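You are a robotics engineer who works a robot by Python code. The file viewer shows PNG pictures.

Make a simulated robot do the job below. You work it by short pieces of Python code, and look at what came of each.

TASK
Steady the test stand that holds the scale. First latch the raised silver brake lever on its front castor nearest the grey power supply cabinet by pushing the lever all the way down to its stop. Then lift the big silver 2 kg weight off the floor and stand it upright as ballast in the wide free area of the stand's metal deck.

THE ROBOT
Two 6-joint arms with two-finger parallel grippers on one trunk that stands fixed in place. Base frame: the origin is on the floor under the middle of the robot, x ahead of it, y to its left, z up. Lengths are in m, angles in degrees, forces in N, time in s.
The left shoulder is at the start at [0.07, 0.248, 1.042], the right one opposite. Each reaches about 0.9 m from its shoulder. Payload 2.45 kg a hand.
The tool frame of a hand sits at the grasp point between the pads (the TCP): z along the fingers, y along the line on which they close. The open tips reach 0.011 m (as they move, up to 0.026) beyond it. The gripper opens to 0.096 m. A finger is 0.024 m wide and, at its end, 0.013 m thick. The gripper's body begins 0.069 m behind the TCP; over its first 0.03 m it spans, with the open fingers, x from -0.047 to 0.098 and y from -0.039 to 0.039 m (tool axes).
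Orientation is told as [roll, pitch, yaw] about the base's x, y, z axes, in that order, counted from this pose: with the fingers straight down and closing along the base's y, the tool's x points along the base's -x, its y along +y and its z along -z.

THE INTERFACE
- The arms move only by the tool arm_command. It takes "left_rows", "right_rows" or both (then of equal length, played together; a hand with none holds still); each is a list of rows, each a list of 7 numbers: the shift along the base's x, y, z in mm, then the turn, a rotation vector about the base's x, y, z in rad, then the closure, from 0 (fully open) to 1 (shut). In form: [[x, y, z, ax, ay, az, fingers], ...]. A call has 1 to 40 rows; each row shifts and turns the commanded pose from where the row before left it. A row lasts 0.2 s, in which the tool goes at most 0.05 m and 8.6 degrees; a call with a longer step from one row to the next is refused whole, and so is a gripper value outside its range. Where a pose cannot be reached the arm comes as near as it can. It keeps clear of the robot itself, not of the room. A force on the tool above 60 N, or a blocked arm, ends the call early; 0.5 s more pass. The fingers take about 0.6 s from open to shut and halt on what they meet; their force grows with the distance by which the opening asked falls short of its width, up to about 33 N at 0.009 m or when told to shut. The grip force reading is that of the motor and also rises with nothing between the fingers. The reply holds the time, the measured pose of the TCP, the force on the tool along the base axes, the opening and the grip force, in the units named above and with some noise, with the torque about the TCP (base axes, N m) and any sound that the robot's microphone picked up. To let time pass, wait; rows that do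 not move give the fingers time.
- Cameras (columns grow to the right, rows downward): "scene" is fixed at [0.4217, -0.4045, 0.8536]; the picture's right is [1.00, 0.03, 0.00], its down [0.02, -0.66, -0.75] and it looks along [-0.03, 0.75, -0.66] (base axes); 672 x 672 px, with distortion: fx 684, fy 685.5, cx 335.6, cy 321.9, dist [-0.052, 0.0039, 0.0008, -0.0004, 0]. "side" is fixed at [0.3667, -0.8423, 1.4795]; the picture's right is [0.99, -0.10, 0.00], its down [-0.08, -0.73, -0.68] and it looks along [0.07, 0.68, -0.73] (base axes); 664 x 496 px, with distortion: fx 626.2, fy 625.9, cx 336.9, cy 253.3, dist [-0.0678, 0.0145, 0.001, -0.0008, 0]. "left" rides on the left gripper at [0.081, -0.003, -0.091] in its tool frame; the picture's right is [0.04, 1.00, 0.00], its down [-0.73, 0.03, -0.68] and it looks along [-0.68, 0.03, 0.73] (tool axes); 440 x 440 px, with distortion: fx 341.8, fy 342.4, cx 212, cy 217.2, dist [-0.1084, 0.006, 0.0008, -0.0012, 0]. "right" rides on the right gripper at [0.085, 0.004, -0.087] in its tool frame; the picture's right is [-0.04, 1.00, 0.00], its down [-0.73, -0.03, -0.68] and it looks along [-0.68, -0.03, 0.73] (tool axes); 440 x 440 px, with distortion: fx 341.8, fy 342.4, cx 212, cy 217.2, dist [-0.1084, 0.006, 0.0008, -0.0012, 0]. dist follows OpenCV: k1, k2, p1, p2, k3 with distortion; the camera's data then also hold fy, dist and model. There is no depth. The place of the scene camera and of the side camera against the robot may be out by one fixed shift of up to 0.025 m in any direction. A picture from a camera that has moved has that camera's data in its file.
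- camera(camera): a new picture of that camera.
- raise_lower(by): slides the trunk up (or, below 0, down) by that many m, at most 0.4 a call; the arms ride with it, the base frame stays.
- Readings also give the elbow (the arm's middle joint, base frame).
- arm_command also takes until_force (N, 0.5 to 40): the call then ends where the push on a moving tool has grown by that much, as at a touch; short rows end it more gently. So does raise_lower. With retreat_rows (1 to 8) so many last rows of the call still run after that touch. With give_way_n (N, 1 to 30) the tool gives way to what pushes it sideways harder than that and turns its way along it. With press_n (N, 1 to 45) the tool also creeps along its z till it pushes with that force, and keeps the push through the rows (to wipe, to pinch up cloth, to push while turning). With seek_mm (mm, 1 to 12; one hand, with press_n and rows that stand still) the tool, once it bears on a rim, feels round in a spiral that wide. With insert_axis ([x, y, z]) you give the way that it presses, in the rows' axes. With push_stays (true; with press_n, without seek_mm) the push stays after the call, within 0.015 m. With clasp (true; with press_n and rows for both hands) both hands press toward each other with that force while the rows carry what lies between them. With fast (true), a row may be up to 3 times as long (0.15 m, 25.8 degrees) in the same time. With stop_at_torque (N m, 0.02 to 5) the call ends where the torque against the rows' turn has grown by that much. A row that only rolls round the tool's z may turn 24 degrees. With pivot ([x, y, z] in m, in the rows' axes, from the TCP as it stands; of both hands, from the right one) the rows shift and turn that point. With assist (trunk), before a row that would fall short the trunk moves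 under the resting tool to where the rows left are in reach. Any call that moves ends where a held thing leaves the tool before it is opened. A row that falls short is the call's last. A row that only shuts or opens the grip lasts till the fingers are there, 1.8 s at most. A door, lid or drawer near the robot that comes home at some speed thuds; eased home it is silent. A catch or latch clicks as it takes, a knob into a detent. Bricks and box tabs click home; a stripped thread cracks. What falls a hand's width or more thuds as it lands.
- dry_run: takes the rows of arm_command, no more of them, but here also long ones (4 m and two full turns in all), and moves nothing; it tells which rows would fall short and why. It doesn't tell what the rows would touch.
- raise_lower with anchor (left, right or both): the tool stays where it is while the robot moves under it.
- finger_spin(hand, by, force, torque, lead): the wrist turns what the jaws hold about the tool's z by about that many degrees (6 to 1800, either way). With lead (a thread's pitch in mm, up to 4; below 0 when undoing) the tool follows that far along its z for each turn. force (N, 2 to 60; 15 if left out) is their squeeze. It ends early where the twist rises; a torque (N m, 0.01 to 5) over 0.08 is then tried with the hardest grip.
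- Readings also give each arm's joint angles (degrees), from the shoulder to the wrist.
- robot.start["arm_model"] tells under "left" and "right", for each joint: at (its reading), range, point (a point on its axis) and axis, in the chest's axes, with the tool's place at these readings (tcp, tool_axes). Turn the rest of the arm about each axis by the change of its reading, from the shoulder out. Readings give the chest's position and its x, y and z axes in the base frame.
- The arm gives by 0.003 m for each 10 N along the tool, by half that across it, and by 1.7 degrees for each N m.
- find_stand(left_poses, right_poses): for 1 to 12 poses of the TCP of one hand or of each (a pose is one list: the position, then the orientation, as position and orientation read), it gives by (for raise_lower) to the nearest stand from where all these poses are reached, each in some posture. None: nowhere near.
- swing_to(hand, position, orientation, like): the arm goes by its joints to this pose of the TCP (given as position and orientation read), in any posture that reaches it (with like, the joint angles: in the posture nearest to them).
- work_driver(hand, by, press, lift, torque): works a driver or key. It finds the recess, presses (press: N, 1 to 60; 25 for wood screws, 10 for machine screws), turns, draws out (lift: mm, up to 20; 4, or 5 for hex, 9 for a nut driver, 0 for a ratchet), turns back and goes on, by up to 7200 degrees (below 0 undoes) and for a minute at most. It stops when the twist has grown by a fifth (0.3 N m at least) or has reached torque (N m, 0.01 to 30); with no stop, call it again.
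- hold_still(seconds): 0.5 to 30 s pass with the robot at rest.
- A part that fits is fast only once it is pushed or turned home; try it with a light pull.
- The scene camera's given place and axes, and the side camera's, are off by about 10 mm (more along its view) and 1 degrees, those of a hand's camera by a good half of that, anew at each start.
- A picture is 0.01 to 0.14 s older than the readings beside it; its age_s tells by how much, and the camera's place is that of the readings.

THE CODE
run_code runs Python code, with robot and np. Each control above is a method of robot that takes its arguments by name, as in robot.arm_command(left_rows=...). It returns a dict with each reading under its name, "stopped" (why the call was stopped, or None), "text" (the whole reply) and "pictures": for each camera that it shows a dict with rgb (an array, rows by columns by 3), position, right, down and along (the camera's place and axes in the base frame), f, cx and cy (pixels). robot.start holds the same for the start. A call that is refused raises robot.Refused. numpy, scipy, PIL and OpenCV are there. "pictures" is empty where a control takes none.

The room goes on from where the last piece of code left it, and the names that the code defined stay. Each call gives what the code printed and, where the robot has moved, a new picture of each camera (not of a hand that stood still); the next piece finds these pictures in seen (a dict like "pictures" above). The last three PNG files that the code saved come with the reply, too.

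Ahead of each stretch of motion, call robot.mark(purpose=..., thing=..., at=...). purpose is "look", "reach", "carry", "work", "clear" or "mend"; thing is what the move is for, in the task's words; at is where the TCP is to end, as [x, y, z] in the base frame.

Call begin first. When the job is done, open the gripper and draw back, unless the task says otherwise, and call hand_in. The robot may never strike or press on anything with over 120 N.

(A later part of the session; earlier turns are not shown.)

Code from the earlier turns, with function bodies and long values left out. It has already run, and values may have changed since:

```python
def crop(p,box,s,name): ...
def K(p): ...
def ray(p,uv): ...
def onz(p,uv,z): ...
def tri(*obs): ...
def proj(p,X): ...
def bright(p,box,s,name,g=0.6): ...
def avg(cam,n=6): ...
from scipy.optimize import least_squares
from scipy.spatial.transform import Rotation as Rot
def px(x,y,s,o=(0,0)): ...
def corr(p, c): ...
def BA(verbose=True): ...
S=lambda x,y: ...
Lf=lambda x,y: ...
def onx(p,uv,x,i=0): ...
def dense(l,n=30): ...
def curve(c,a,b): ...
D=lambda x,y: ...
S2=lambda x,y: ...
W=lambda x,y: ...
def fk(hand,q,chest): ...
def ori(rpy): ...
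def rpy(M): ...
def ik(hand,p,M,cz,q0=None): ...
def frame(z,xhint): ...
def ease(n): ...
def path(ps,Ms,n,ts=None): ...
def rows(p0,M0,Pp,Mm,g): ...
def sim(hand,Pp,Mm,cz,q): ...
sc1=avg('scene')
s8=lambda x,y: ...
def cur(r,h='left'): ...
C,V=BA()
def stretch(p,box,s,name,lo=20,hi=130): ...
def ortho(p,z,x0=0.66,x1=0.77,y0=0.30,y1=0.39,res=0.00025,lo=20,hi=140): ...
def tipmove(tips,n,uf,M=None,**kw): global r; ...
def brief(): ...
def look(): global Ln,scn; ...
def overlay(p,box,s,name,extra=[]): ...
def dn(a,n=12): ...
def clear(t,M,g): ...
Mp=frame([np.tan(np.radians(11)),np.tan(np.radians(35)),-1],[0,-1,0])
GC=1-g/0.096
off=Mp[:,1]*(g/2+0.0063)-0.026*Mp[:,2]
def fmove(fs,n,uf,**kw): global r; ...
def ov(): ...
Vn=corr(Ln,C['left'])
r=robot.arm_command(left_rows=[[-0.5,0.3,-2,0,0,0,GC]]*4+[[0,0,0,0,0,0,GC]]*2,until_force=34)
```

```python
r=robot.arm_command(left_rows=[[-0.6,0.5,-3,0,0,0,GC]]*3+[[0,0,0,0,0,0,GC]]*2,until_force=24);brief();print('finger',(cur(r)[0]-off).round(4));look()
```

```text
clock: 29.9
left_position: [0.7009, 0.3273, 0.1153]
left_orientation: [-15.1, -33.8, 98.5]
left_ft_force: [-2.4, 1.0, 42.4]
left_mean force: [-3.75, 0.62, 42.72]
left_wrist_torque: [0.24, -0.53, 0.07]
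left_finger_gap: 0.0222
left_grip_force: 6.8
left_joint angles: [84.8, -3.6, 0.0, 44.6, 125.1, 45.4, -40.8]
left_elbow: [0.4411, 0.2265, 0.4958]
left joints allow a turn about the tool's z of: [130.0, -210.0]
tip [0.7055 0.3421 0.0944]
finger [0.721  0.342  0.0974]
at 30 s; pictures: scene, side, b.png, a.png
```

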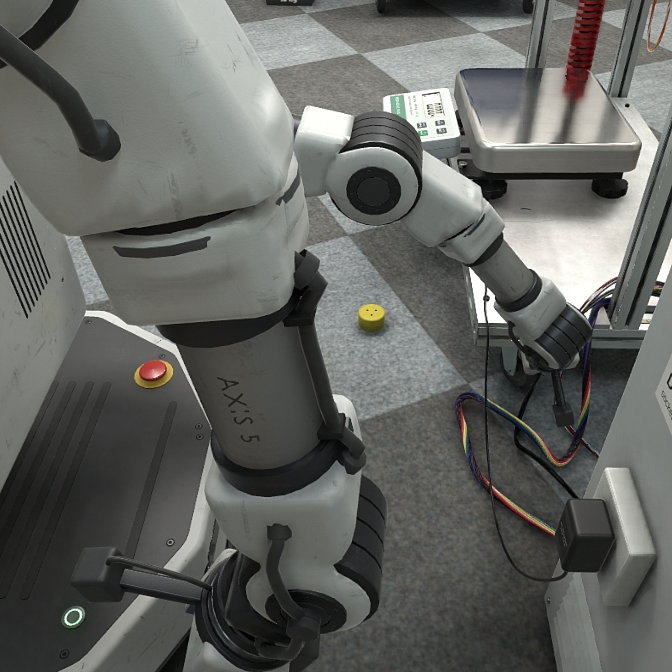

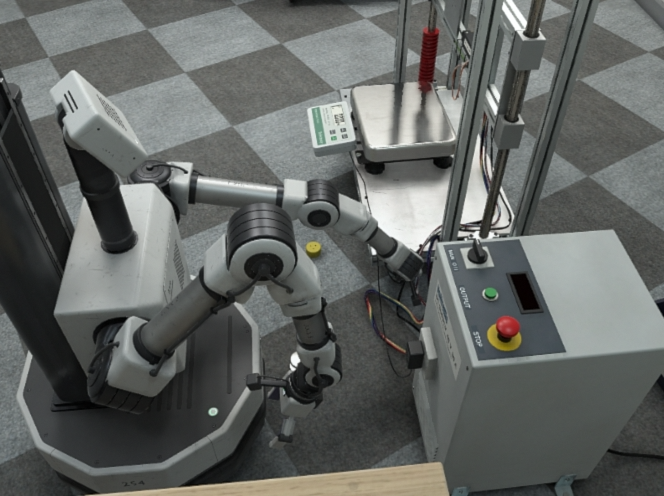

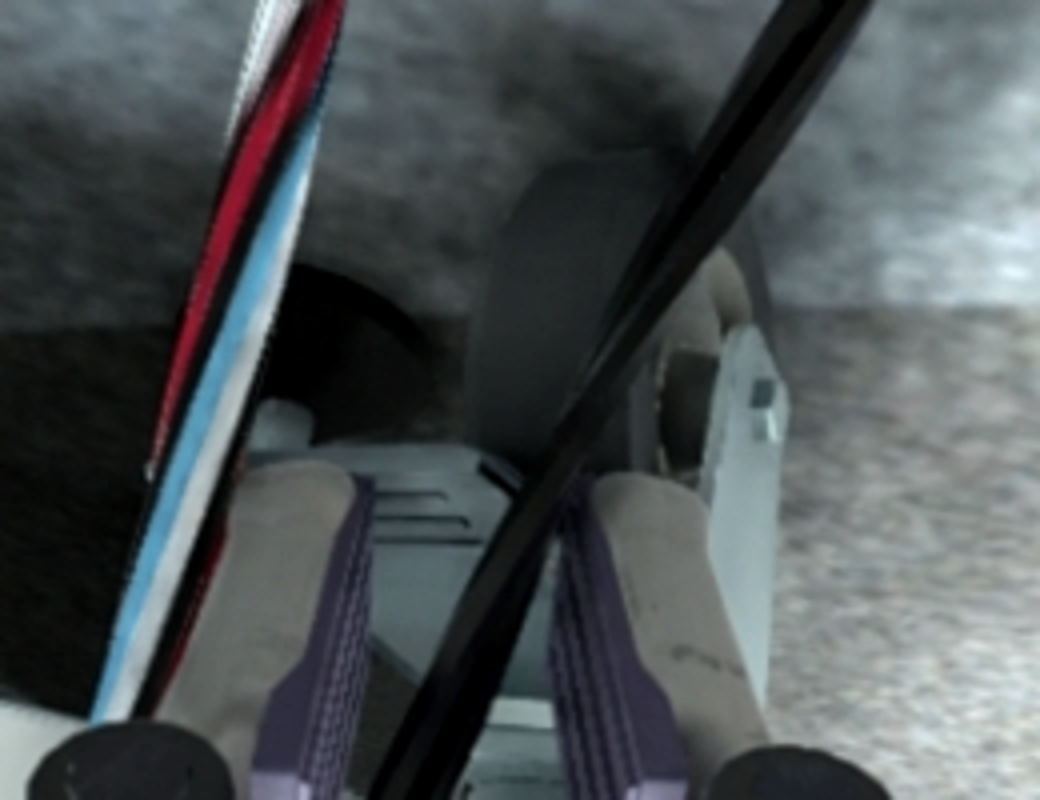

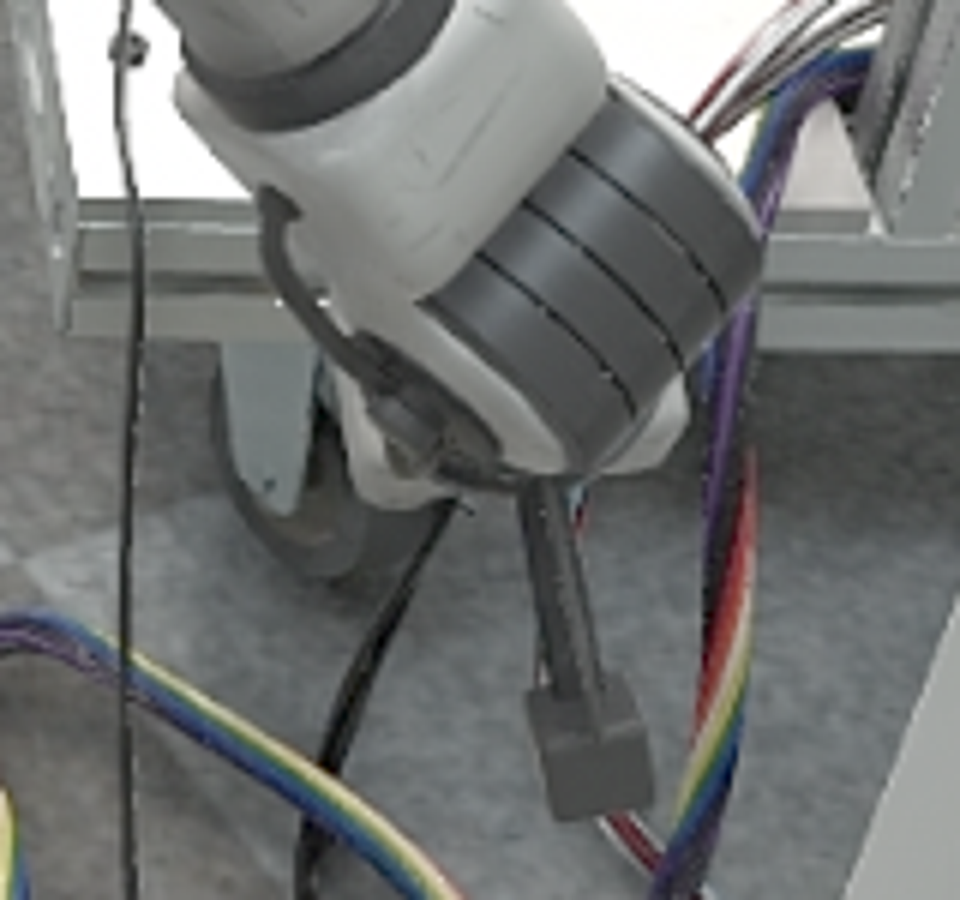

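```python
p0,M0=cur(r)
back=np.array([0.003,-0.002,0.022])-0.095*Mp[:,2]
robot.mark(purpose='clear',thing='silver brake lever on the front castor',at=(p0-0.095*Mp[:,2]).round(3).tolist())
Pp,Mm=path([np.zeros(3),[0.003,-0.003,0.024],np.array([0.005,-0.002,0.022])-0.04*Mp[:,2],back],[np.eye(3)]*4,9)
r=robot.arm_command(left_rows=rows(np.zeros(3),np.eye(3),Pp,Mm,GC));brief();look();L4=Ln
W=lambda x,y:(V['sc'],px(x,y,9,(275,480)))
print('weight base front',onz(*W(385,822),0).round(4),'base side (left cam)',onz(V['L'],px(55,215,3),0).round(4))
Wc=np.array([0.370,0.072,0.052])
Mg=ori([0,42,105]);print(Mg.round(2))
pg=Wc-0.125*Mg[:,2]
q1=ik('left',pg,Mg,0.5617,[95,-8,0,120,135,-55,-28]);print(q1,ik('left',Wc,Mg,0.5617,q1[0]))
q0=np.array(r['left_joint angles'])
for s in np.linspace(0,1,9):
    a,b,J=fk('left',q0+(q1[0]-q0)*s,np.array(r['chest position']));print(a.round(3),'cam',(a+b@[0.081,0,-0.091]).round(3),'wrist',J[5].round(3))
```

```text
max step 17.6 0.0
clock: 30.9
left_position: [0.699, 0.3223, 0.1291]
left_orientation: [-13.3, -33.2, 97.2]
left_ft_force: [-0.6, 0.0, 0.8]
left_wrist_torque: [-0.03, -0.03, 0.02]
left_finger_gap: 0.0199
left_grip_force: 0.0
left_joint angles: [88.7, -3.9, 0.0, 49.5, 126.1, 44.8, -41.4]
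left_elbow: [0.4411, 0.2231, 0.5209]
left joints allow a turn about the tool's z of: [130.0, -210.0]
stopped in row 4 (left hand): the held thing left the tool; the commanded pose is now the measured one
tip [0.7032 0.3368 0.1079]
weight base front [0.3714 0.0371 0.    ] base side (left cam) [0.3713 0.0967 0.    ]
[[ 0.19 -0.97  0.17]
 [-0.72 -0.26 -0.65]
 [ 0.67  0.   -0.74]]
(array([ 97.5,  10. ,   0. , 128.3, 123.9, -51.6, -40.5]), 0.0, array([0.441, 0.315, 0.582]), array([0.313, 0.286, 0.298])) (array([ 84.9,  -8.7,   0. , 110.4, 133. , -55.7, -28.5]), 0.0, array([0.438, 0.193, 0.5  ]), array([0.334, 0.206, 0.206]))
[0.699 0.322 0.136] cam [0.692 0.204 0.166] wrist [0.664 0.206 0.304]
[0.665 0.316 0.097] cam [0.652 0.203 0.142] wrist [0.63  0.226 0.28 ]
[0.623 0.303 0.067] cam [0.607 0.199 0.129] wrist [0.59  0.243 0.262]
[0.575 0.284 0.047] cam [0.558 0.192 0.126] wrist [0.547 0.258 0.25 ]
[0.524 0.26  0.041] cam [0.509 0.183 0.134] wrist [0.5   0.269 0.246]
[0.472 0.233 0.047] cam [0.461 0.173 0.153] wrist [0.452 0.277 0.248]
[0.424 0.203 0.068] cam [0.417 0.163 0.183] wrist [0.404 0.282 0.258]
[0.381 0.175 0.101] cam [0.379 0.155 0.221] wrist [0.356 0.284 0.275]
[0.346 0.15  0.145] cam [0.346 0.15  0.267] wrist [0.311 0.283 0.298]
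at 31 s; pictures: scene, left, side, b.png, a.png
```

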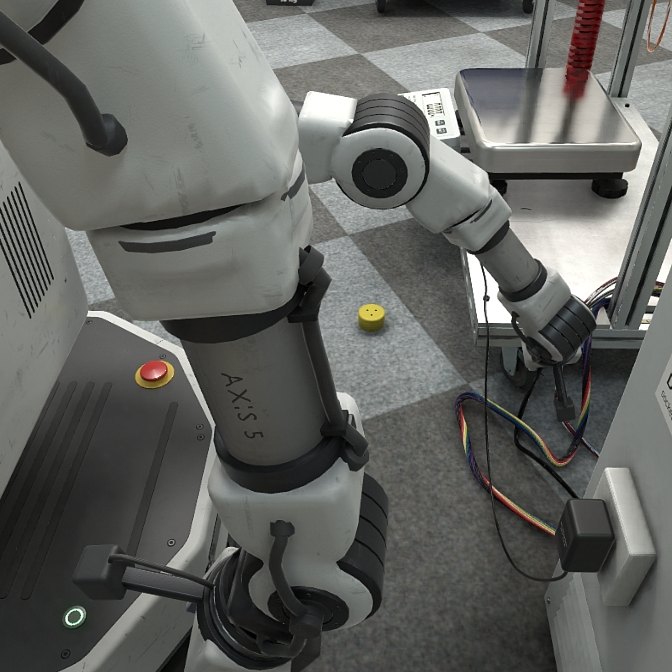

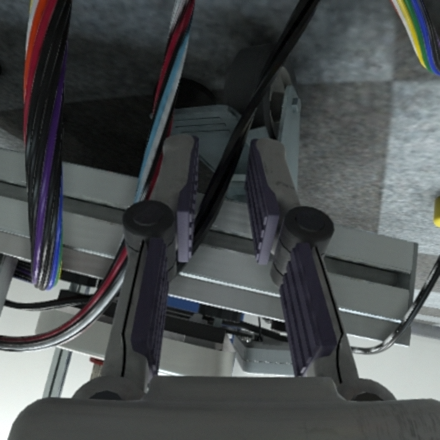

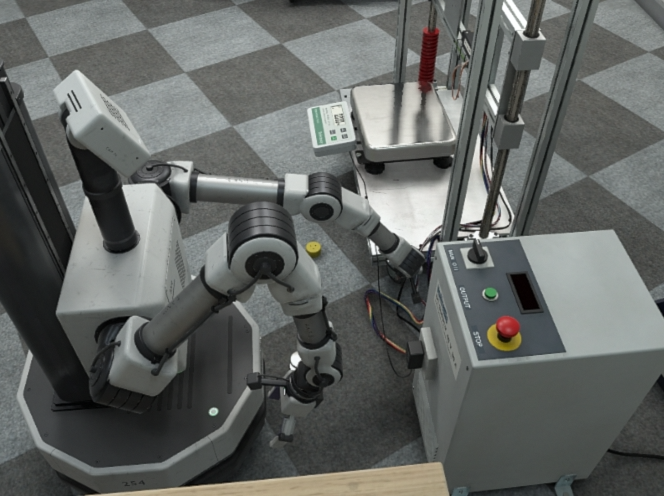

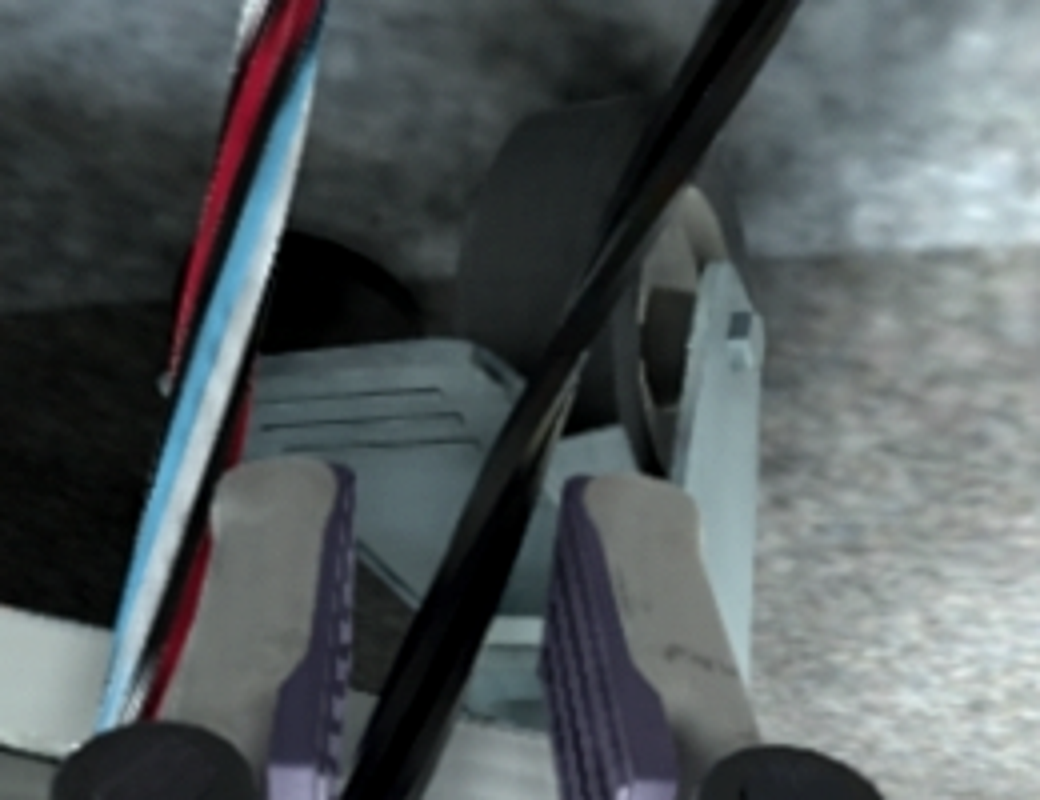

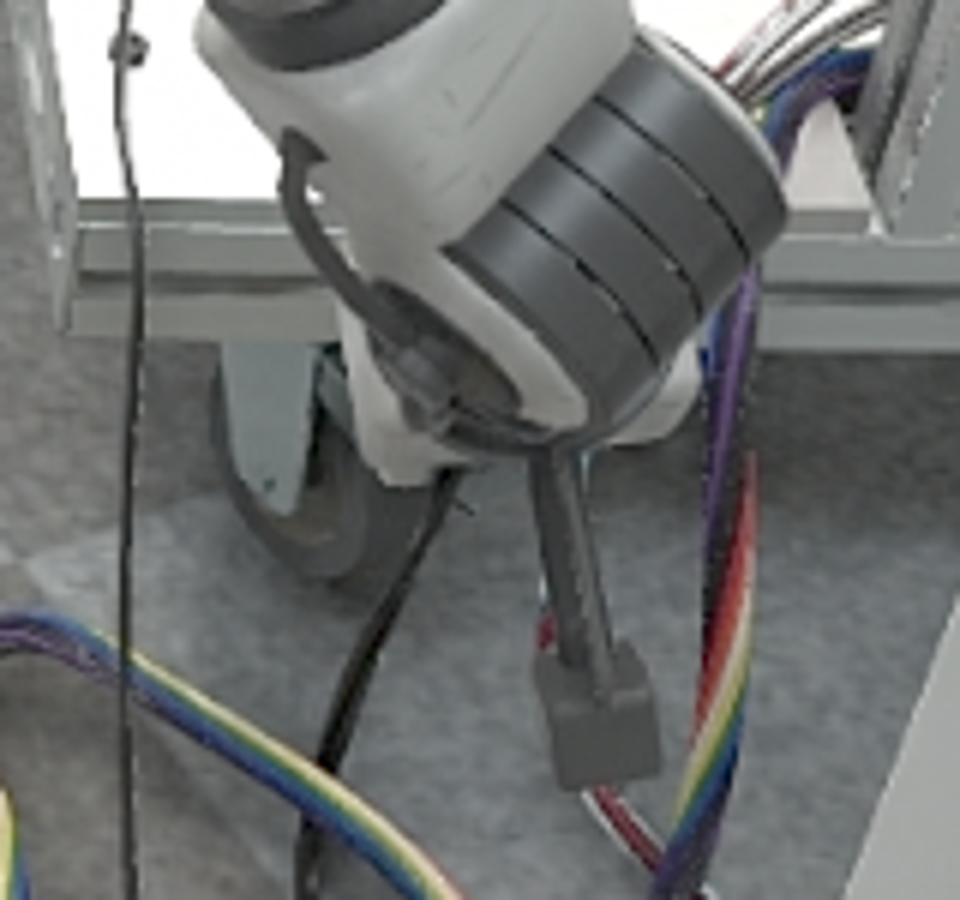

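```python
p0,M0=cur(r)
Wc=np.array([0.371,0.067,0.052]);pg=Wc-0.105*Mg[:,2]
via=np.array([0.60,0.225,0.245]);Mv=ori([-12,-16,99])
Pp,Mm=path([p0,p0-0.04*Mp[:,2]+[0.003,0,0],p0-0.085*Mp[:,2],via],[M0,M0,M0,Mv],10)
q0=sim('left',Pp,Mm,0.5617,r['left_joint angles'])
q1=ik('left',pg,Mg,0.5617,[95,-8,0,120,135,-55,-28])[0];print(q1)
for s in np.linspace(0,1,9):
    a,b,J=fk('left',q0+(q1-q0)*s,np.array(r['chest position']));print(a.round(3),'cam',(a+b@[0.081,0,-0.091]).round(3),'wrist',J[5].round(3))
robot.mark(purpose='clear',thing='silver brake lever on the front castor',at=via.tolist())
r=robot.arm_command(left_rows=rows(p0,M0,Pp,Mm,[GC]*5+[0.6,0.35,0.1,0,0]));brief()
sc5=avg('scene');stretch(sc5,(495,335,580,395),12,'a.png');stretch(sc1,(495,335,580,395),12,'b.png')
```

```text
[0.699 0.316 0.138] 0.56 [ 89.1  -4.7   0.   50.  126.9  45.3 -41.5] 0.0 [0.445 0.219 0.527]
[0.697 0.307 0.151] 0.56 [ 91.4  -5.7   0.   52.7 127.2  45.4 -40.6] 0.0 [0.445 0.213 0.542]
[0.695 0.295 0.168] 0.56 [ 94.3  -7.    0.   56.1 127.8  45.6 -39.7] 0.0 [0.445 0.204 0.561]
[0.69  0.281 0.189] 0.56 [ 97.8  -8.7   0.   60.2 128.7  45.5 -38.6] 0.0 [0.443 0.193 0.584]
[0.681 0.268 0.205] 0.56 [101.6  -9.9   0.   65.2 131.   43.5 -38. ] 0.0 [0.439 0.185 0.608]
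[0.667 0.256 0.219] 0.56 [106.2 -10.6   0.   71.8 134.6  38.9 -37.9] 0.0 [0.434 0.181 0.637]
[0.649 0.245 0.23 ] 0.56 [110.4 -11.3   0.   78.7 137.8  33.9 -37.7] 0.0 [0.426 0.176 0.663]
[0.629 0.236 0.238] 0.56 [114.  -12.    0.   85.1 140.6  29.1 -37.6] 0.0 [0.419 0.172 0.685]
[0.612 0.229 0.243] 0.56 [116.6 -12.6   0.   90.2 142.7  25.  -37.6] 0.0 [0.412 0.168 0.7  ]
[0.6   0.225 0.245] 0.56 [118.1 -12.9   0.   93.5 144.   22.2 -37.7] 0.0 [0.408 0.166 0.709]
[ 95.3   4.7   0.  125.8 126.3 -54.2 -37.7]
[0.598 0.222 0.245] cam [0.596 0.118 0.308] wrist [0.565 0.16  0.439]
[0.575 0.218 0.207] cam [0.569 0.122 0.281] wrist [0.541 0.179 0.407]
[0.547 0.211 0.174] cam [0.538 0.124 0.259] wrist [0.514 0.196 0.378]
[0.515 0.201 0.148] cam [0.506 0.125 0.243] wrist [0.485 0.212 0.352]
[0.481 0.188 0.129] cam [0.473 0.125 0.233] wrist [0.453 0.226 0.33 ]
[0.446 0.174 0.117] cam [0.439 0.125 0.229] wrist [0.419 0.238 0.312]
[0.412 0.159 0.114] cam [0.407 0.126 0.231] wrist [0.385 0.249 0.298]
[0.379 0.144 0.119] cam [0.378 0.128 0.239] wrist [0.35  0.258 0.289]
[0.351 0.132 0.13 ] cam [0.351 0.132 0.252] wrist [0.315 0.265 0.284]
max step 25.0 4.1
clock: 33.3
left_position: [0.6003, 0.2256, 0.2456]
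left_orientation: [-12.4, -16.2, 99.1]
left_ft_force: [0.0, -0.7, 0.4]
left_wrist_torque: [0.02, 0.02, -0.01]
left_finger_gap: 0.0954
left_grip_force: 0.0
left_joint angles: [118.9, -12.9, 0.0, 94.2, 142.1, 21.8, -35.8]
left_elbow: [0.407, 0.1634, 0.7115]
left joints allow a turn about the tool's z of: [130.0, -210.0]
tip [0.6047 0.2335 0.2212]
at 33 s; pictures: scene, left, side, a.png, b.png
```

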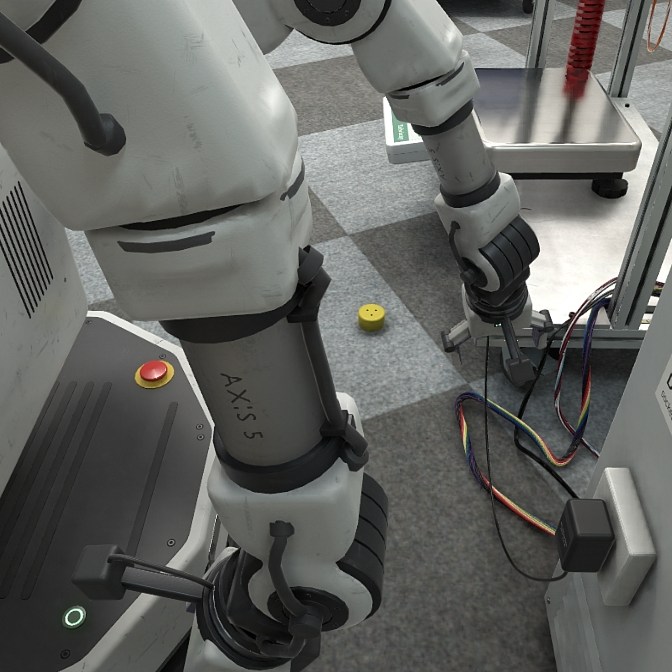

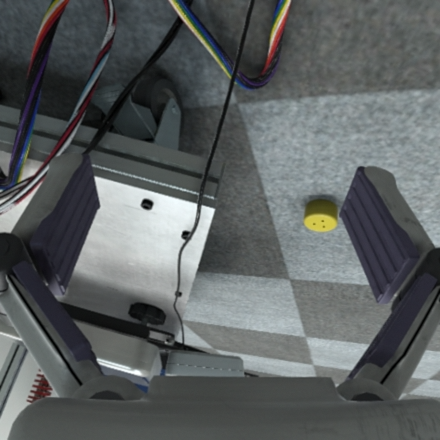

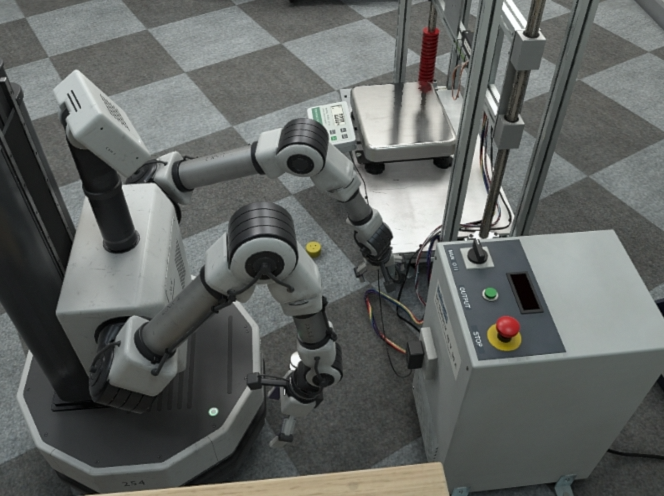

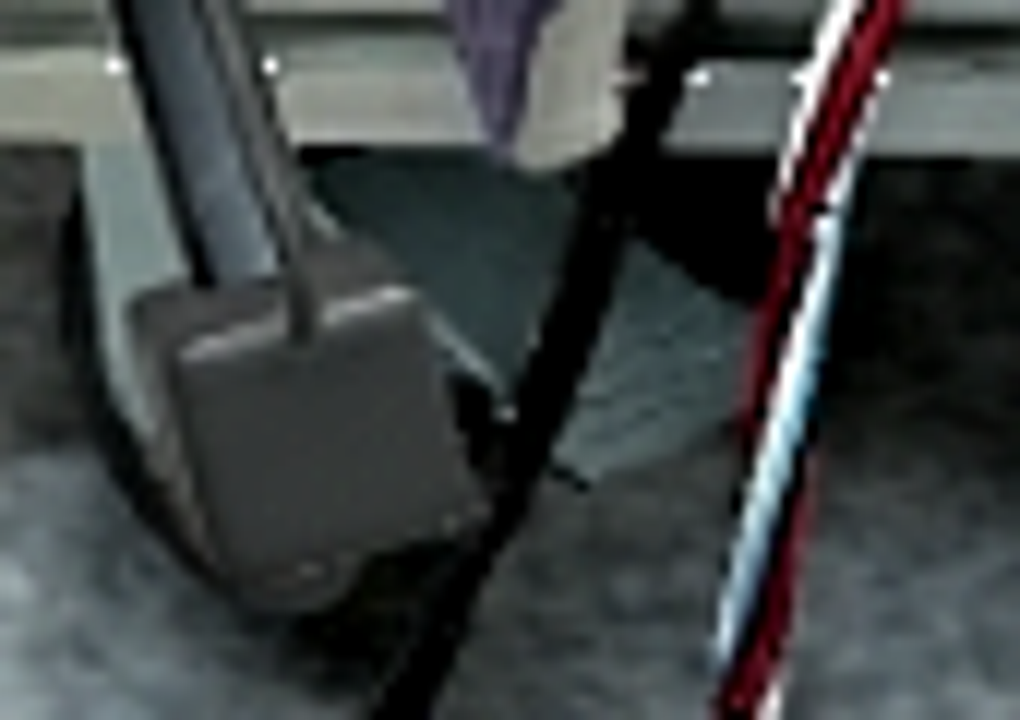

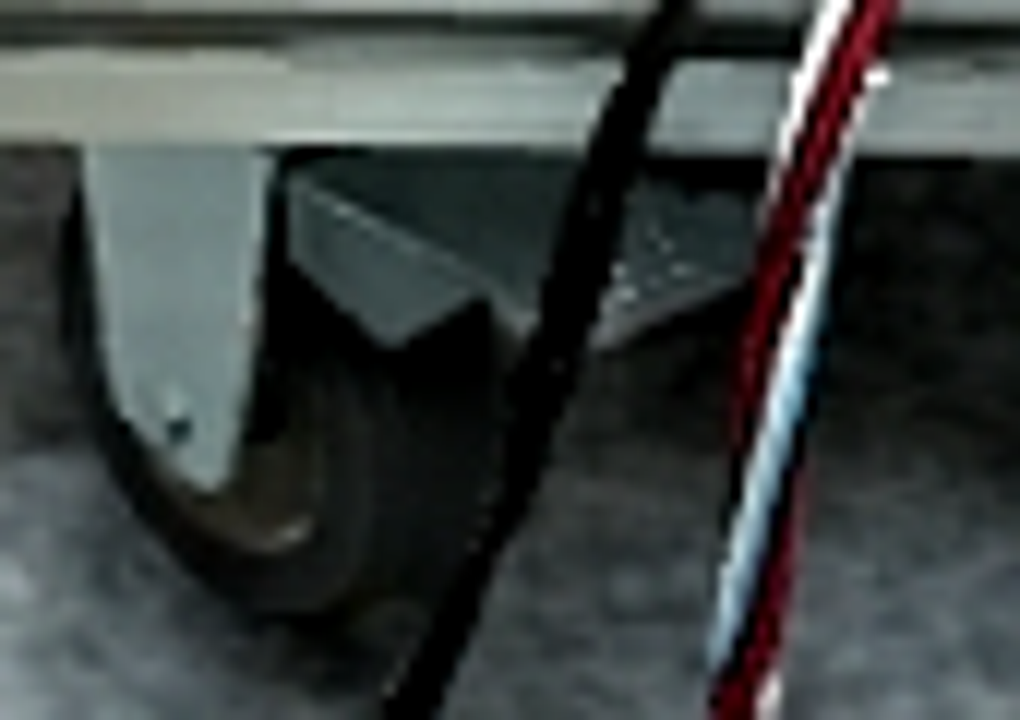

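```python
for z in (0.03,0.06,0.09,0.12,0.2,0.25):
    print(z,onz(V['R1'],px(900,207,4,(140,60)),z).round(3),onz(V['sc'],px(487,1020,2),z).round(3),onz(V['sc'],px(453,870,2),z).round(3))
for s in (-1,1): print((Wc+Mg@[0,s*0.071,-0.03]).round(3),(pg+Mg@[0,s*0.071,-0.03]).round(3))
for yw in (105,115,95):
    M=ori([0,42,yw]);print(yw,ik('left',Wc,M,0.5617,q1))
for yw in (170,180,190):
    print(yw,ik('left',np.array([0.755,0.555,0.216]),ori([0,42,yw]),0.5617,[90,27,0,50,100,-20,60]))
```

```text
0.03 [ 0.274 -0.007  0.03 ] [0.264 0.109 0.03 ] [0.219 0.241 0.03 ]
0.06 [ 0.275 -0.019  0.06 ] [0.27 0.09 0.06] [0.227 0.217 0.06 ]
0.09 [ 0.276 -0.032  0.09 ] [0.277 0.07  0.09 ] [0.235 0.193 0.09 ]
0.12 [ 0.277 -0.045  0.12 ] [0.283 0.051 0.12 ] [0.242 0.168 0.12 ]
0.2 [ 0.279 -0.08   0.2  ] [ 0.299 -0.001  0.2  ] [0.263 0.104 0.2  ]
0.25 [ 0.28  -0.101  0.25 ] [ 0.309 -0.033  0.25 ] [0.276 0.063 0.25 ]
[0.434 0.105 0.074] [0.416 0.173 0.152]
[0.297 0.068 0.074] [0.279 0.136 0.152]
105 (array([ 85. ,  -9.7,   0. , 110.2, 133.5, -55.7, -27.9]), 0.0, array([0.437, 0.187, 0.501]), array([0.335, 0.201, 0.206]))
115 (array([ 83.8, -11.8,   0. , 112.8, 143.8, -62. , -26.5]), 0.0, array([0.433, 0.173, 0.493]), array([0.313, 0.192, 0.206]))
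95 (array([ 86.1,  -8.4,   0. , 107.1, 122.4, -49.8, -26.9]), 0.0, array([0.44 , 0.195, 0.508]), array([0.359, 0.205, 0.206]))
170 (array([ 91. ,  31.1,   0. ,  39.5,  57.9, -30.7,  92.8]), 0.0, array([0.393, 0.444, 0.539]), array([0.619, 0.579, 0.369]))
180 (array([ 94.6,  30. ,   0. ,  47.4,  62.9, -19.9,  93.9]), 0.0, array([0.398, 0.438, 0.559]), array([0.617, 0.555, 0.369]))
190 (array([ 96.5,  28.3,   0. ,  51.9,  67.9, -10.4,  96.7]), 0.0, array([0.403, 0.428, 0.571]), array([0.619, 0.531, 0.369]))
at 33 s; pictures: none, as the robot has not moved
```

```python
Mg=ori([0,42,108]);pg=Wc-0.11*Mg[:,2]
q1=ik('left',pg,Mg,0.5617,q1)[0];print(q1)
robot.mark(purpose='reach',thing='big silver 2 kg weight',at=Wc.tolist())
r=robot.swing_to(hand='left',position=pg.tolist(),orientation=[0,42,108],like=q1.tolist());brief()
L5=avg('left');bright(L5,(0,0,440,300),3,'b.png',0.8)
sc5=avg('scene');stretch(sc5,(495,335,580,395),12,'a.png')
```

```text
[ 95.1   5.    0.  127.8 129.3 -56.7 -38.9]
clock: 35.3
left_position: [0.3478, 0.1361, 0.1339]
left_orientation: [0.0, 41.8, 108.1]
left_ft_force: [1.0, 0.3, -0.1]
left_wrist_torque: [0.01, 0.0, -0.04]
left_finger_gap: 0.0954
left_grip_force: 0.0
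left_joint angles: [95.6, 5.5, 0.0, 128.3, 129.6, -56.6, -39.7]
left_elbow: [0.4448, 0.2869, 0.5684]
tip [0.3532 0.1196 0.1145]
at 35 s; pictures: scene, left, side, b.png, a.png
```

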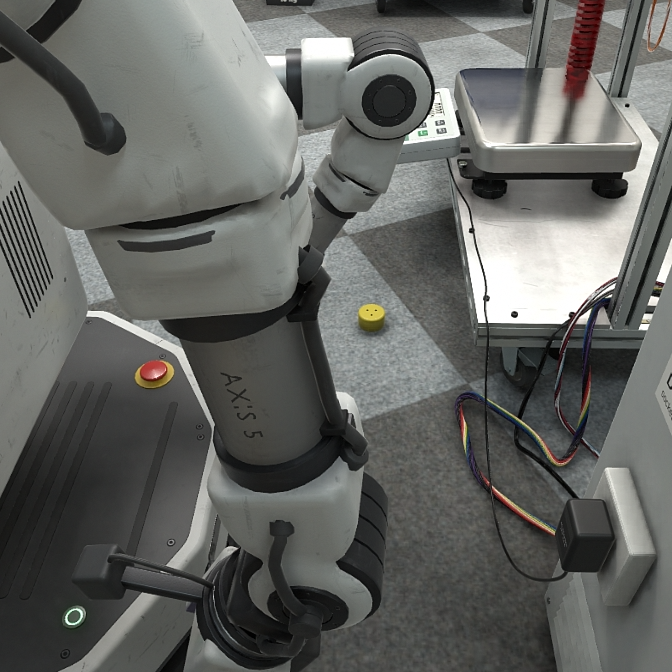

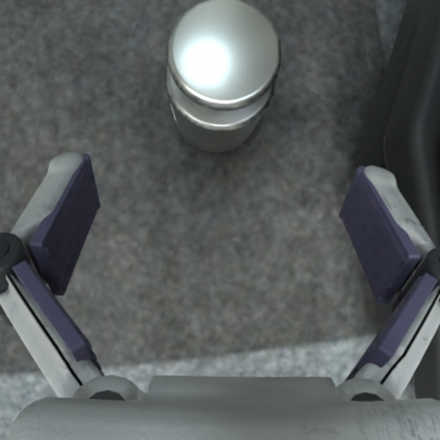

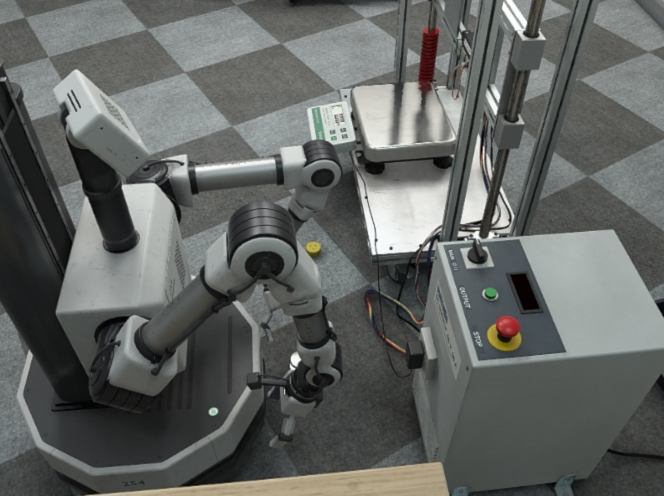

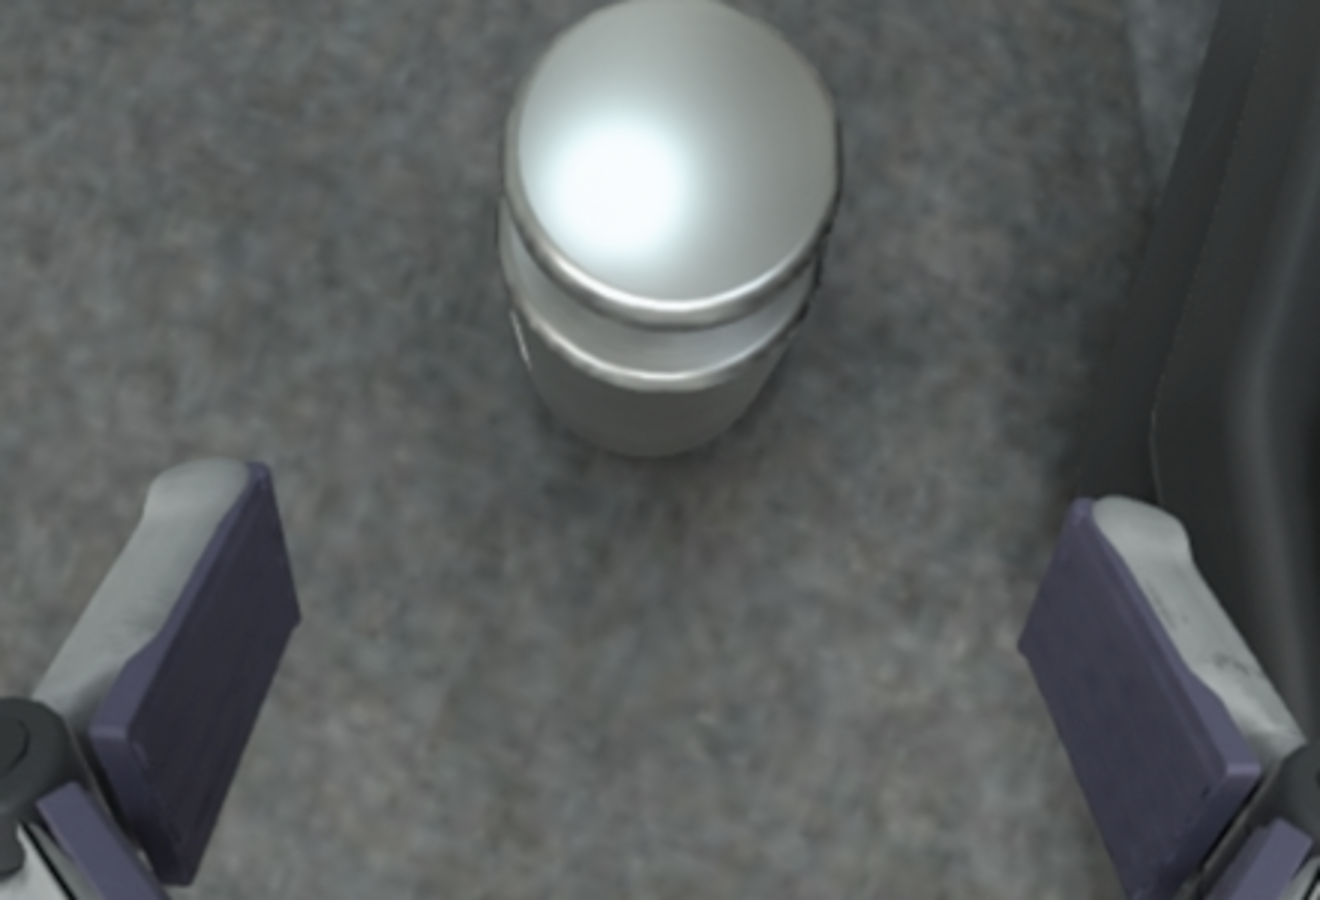

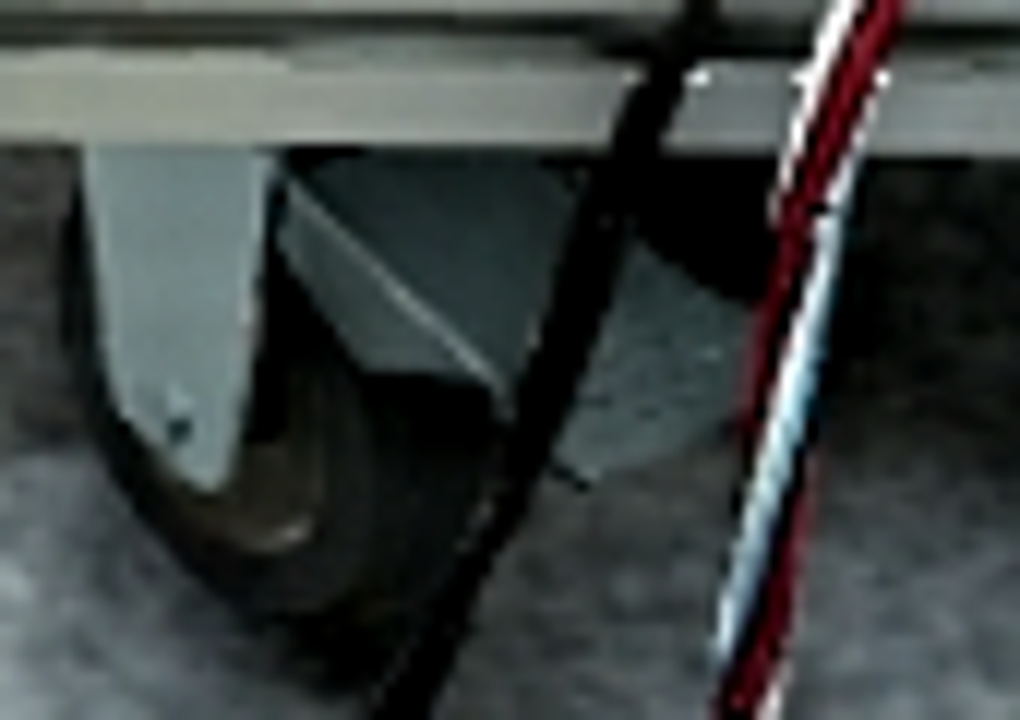

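```python
def avgpose(cam,n=8):
    ps=[robot.camera(camera=cam)['pictures'][cam] for i in range(n)]
    p=dict(ps[-1]); p['rgb']=np.mean([q['rgb'].astype(float) for q in ps],0).round().astype(np.uint8)
    for k in ('position','right','down','along'): p[k]=np.mean([q[k] for q in ps],0)
    return corr(p,C[cam])
V5=avgpose('left')
print('top',tri((V5,px(677,148,3)),W(364,268),(V['R1'],px(1169,479,4,(140,60)))))
b=np.array([onz(V5,px(*q,3),0.001) for q in [(565,425),(600,447),(645,457),(700,445),(740,415)]])
s=least_squares(lambda c:np.linalg.norm(b[:,:2]-c,axis=1)-0.030,[0.371,0.067]);print('base',s.x,s.fun.round(4))
for z in (0.065,0.07,0.075):
    b=np.array([onz(V5,px(*q,3),z) for q in [(496,235),(520,315),(580,370),(665,391),(740,372),(800,320),(825,250)]])
    s=least_squares(lambda c:np.linalg.norm(b[:,:2]-c[:2],axis=1)-c[2],[0.371,0.067,0.03]);print(z,s.x.round(4))
```

```text
top (array([0.3696, 0.0675, 0.1001]), [0.001, 0.0007, 0.0016])
base [0.37075893 0.06858223] [ 0.0001 -0.     -0.     -0.0001  0.0001]
0.065 [0.3715 0.0661 0.0312]
0.07 [0.371  0.0681 0.0303]
0.075 [0.3706 0.0701 0.0295]
at 35 s; pictures: none, as the robot has not moved
```

```python
G=np.array([0.3708,0.068,0.050])-0.002*Mg[:,2]
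robot.mark(purpose='reach',thing='big silver 2 kg weight',at=G.round(3).tolist())
p0,M0=cur(r)
Pp,Mm=path([p0,G],[M0,M0],7)
rl=rows(p0,M0,Pp,Mm,0.1)+[[0,0,0,0,0,0,0.1],[0,0,0,0,0,0,1]]
d=robot.dry_run(left_rows=rl)['text'];print(d)
if 'every row' in d:
    r=robot.arm_command(left_rows=rl);brief()
    V6=avgpose('left',4);bright(V6,(0,0,440,440),2,'b.png',0.8)
```

```text
max step 20.4 0.0
every row is in reach
clock: 38.2
left_position: [0.369, 0.0723, 0.0506]
left_orientation: [0.0, 42.1, 108.1]
left_ft_force: [-0.1, 0.0, 2.3]
left_mean force: [-0.1, -0.09, 0.64]
left_wrist_torque: [-0.04, -0.06, 0.04]
left_finger_gap: 0.0611
left_grip_force: 32.9
left_joint angles: [84.8, -8.9, 0.0, 111.6, 136.1, -57.8, -28.8]
left_elbow: [0.4381, 0.1915, 0.4975]
left joints allow a turn about the tool's z of: [40.0, -200.0]
tip [0.3744 0.0557 0.0313]
at 38 s; pictures: scene, left, side, b.png
```

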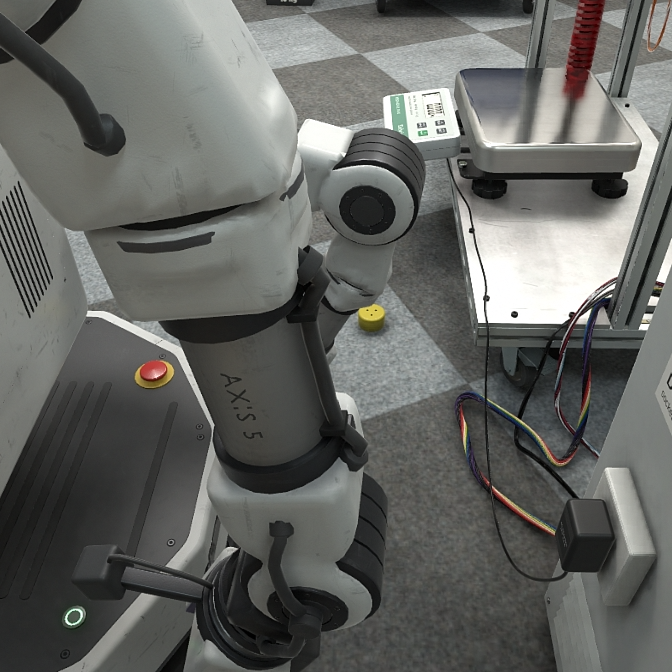

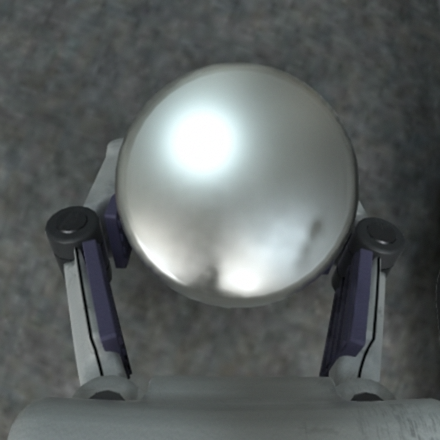

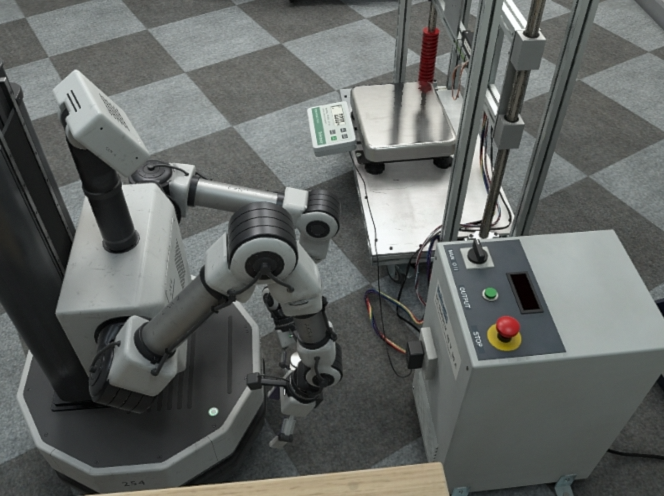

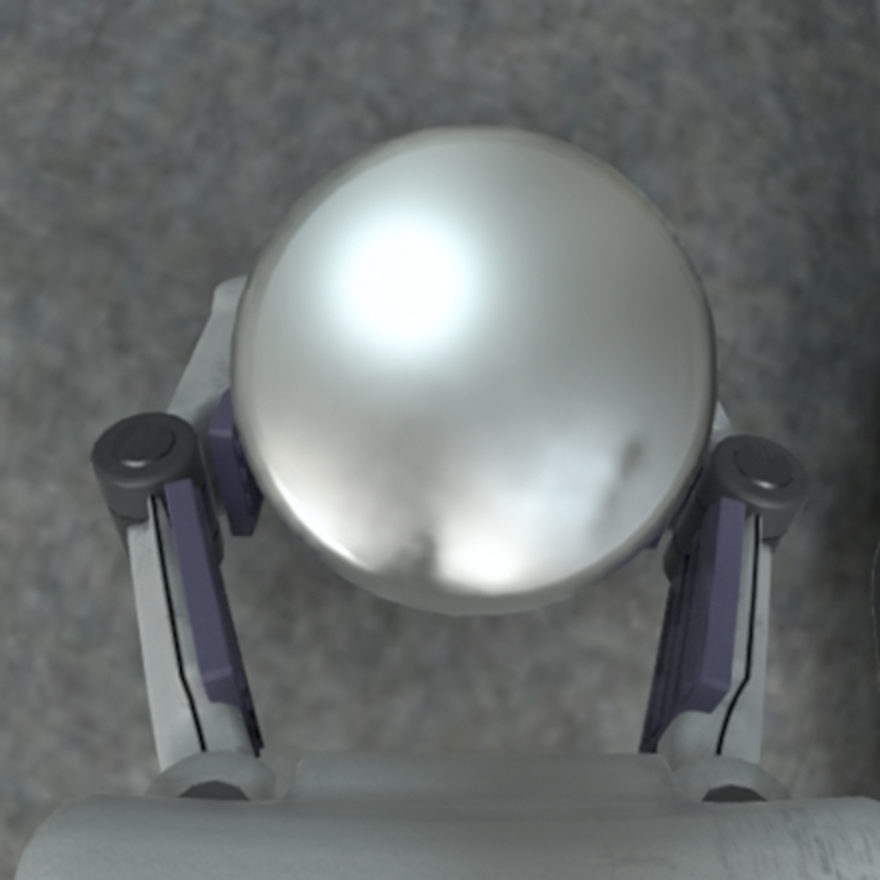

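```python
PL=np.array([0.752,0.555,0.164+0.0506])
robot.mark(purpose='carry',thing='big silver 2 kg weight',at=PL.round(3).tolist())
r=robot.arm_command(left_rows=[[0,0,6,0,0,0,1],[0,0,10,0,0,0,1],[1,1,14,0,0,0,1],[2,3,14,0,0,0,1]]);brief()
V7=avgpose('left',4);bright(V7,(0,0,440,440),2,'b.png',0.8)
p0,M0=cur(r)
yaw=lambda a:Rot.from_euler('z',a,degrees=True).as_matrix()@M0
Pp,Mm=path([p0,[0.41,0.14,0.18],[0.50,0.30,0.272],[0.63,0.47,0.285],PL+[0,0,0.035]],[M0,yaw(10),yaw(33),yaw(58),yaw(72)],24)
q=sim('left',Pp[1::2],Mm[1::2],0.5617,r['left_joint angles'])
rl=rows(p0,M0,Pp,Mm,1);print(robot.dry_run(left_rows=rl+[[0,0,-45,0,0,0,1]])['text'])
```

```text
clock: 40.1
left_position: [0.3726, 0.0749, 0.0945]
left_orientation: [0.1, 41.8, 108.3]
left_ft_force: [0.7, -0.4, -20.0]
left_wrist_torque: [0.03, 0.03, 0.02]
left_finger_gap: 0.0611
left_grip_force: 32.7
left_joint angles: [91.8, -9.8, 0.0, 118.8, 136.1, -58.8, -27.9]
left_elbow: [0.4398, 0.1846, 0.5442]
left joints allow a turn about the tool's z of: [50.0, -200.0]
tip [0.378  0.0584 0.0751]
[0.381 0.09  0.119] 0.56 [ 94.8  -7.7   0.  121.9 135.9 -59.  -27.1] 0.0 [0.444 0.2   0.564]
[0.396 0.115 0.153] 0.56 [100.4  -2.8   0.  126.3 134.8 -57.8 -26.7] 0.0 [0.445 0.232 0.601]
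[0.416 0.151 0.189] 0.56 [106.8   5.6   0.  129.6 133.1 -53.4 -26.6] 0.0 [0.437 0.287 0.642]
[0.443 0.2   0.227] 0.56 [114.6  17.7   0.  131.1 132.1 -44.8 -26.9] 0.0 [0.408 0.364 0.685]
[0.475 0.259 0.26 ] 0.56 [123.   31.1   0.  129.1 132.3 -32.4 -27.5] 0.0 [0.357 0.444 0.714]
[0.513 0.319 0.274] 0.56 [127.7  40.1   0.  122.9 133.4 -22.6 -26.2] 0.0 [0.316 0.492 0.715]
[0.555 0.382 0.281] 0.56 [129.   44.4   0.  113.7 130.3 -16.  -18. ] 0.0 [0.298 0.512 0.709]
[0.601 0.44  0.284] 0.56 [127.1  44.    0.  102.8 118.6 -12.6   1.8] 0.0 [0.305 0.511 0.702]
[0.646 0.485 0.284] 0.56 [122.3  40.8   0.   90.9 101.  -11.8  28.9] 0.0 [0.327 0.495 0.69 ]
[0.69  0.518 0.273] 0.56 [114.9  36.8   0.   77.5  82.4 -13.5  56.9] 0.0 [0.356 0.475 0.663]
[0.727 0.541 0.26 ] 0.56 [107.1  33.4   0.   64.1  68.  -15.8  79.9] 0.0 [0.379 0.457 0.627]
[0.752 0.555 0.25 ] 0.56 [100.8  31.2   0.   53.   57.6 -18.2  96.6] 0.0 [0.392 0.444 0.594]
max step 38.4 4.4
every row is in reach
at 40 s; pictures: scene, left, side, b.png
```

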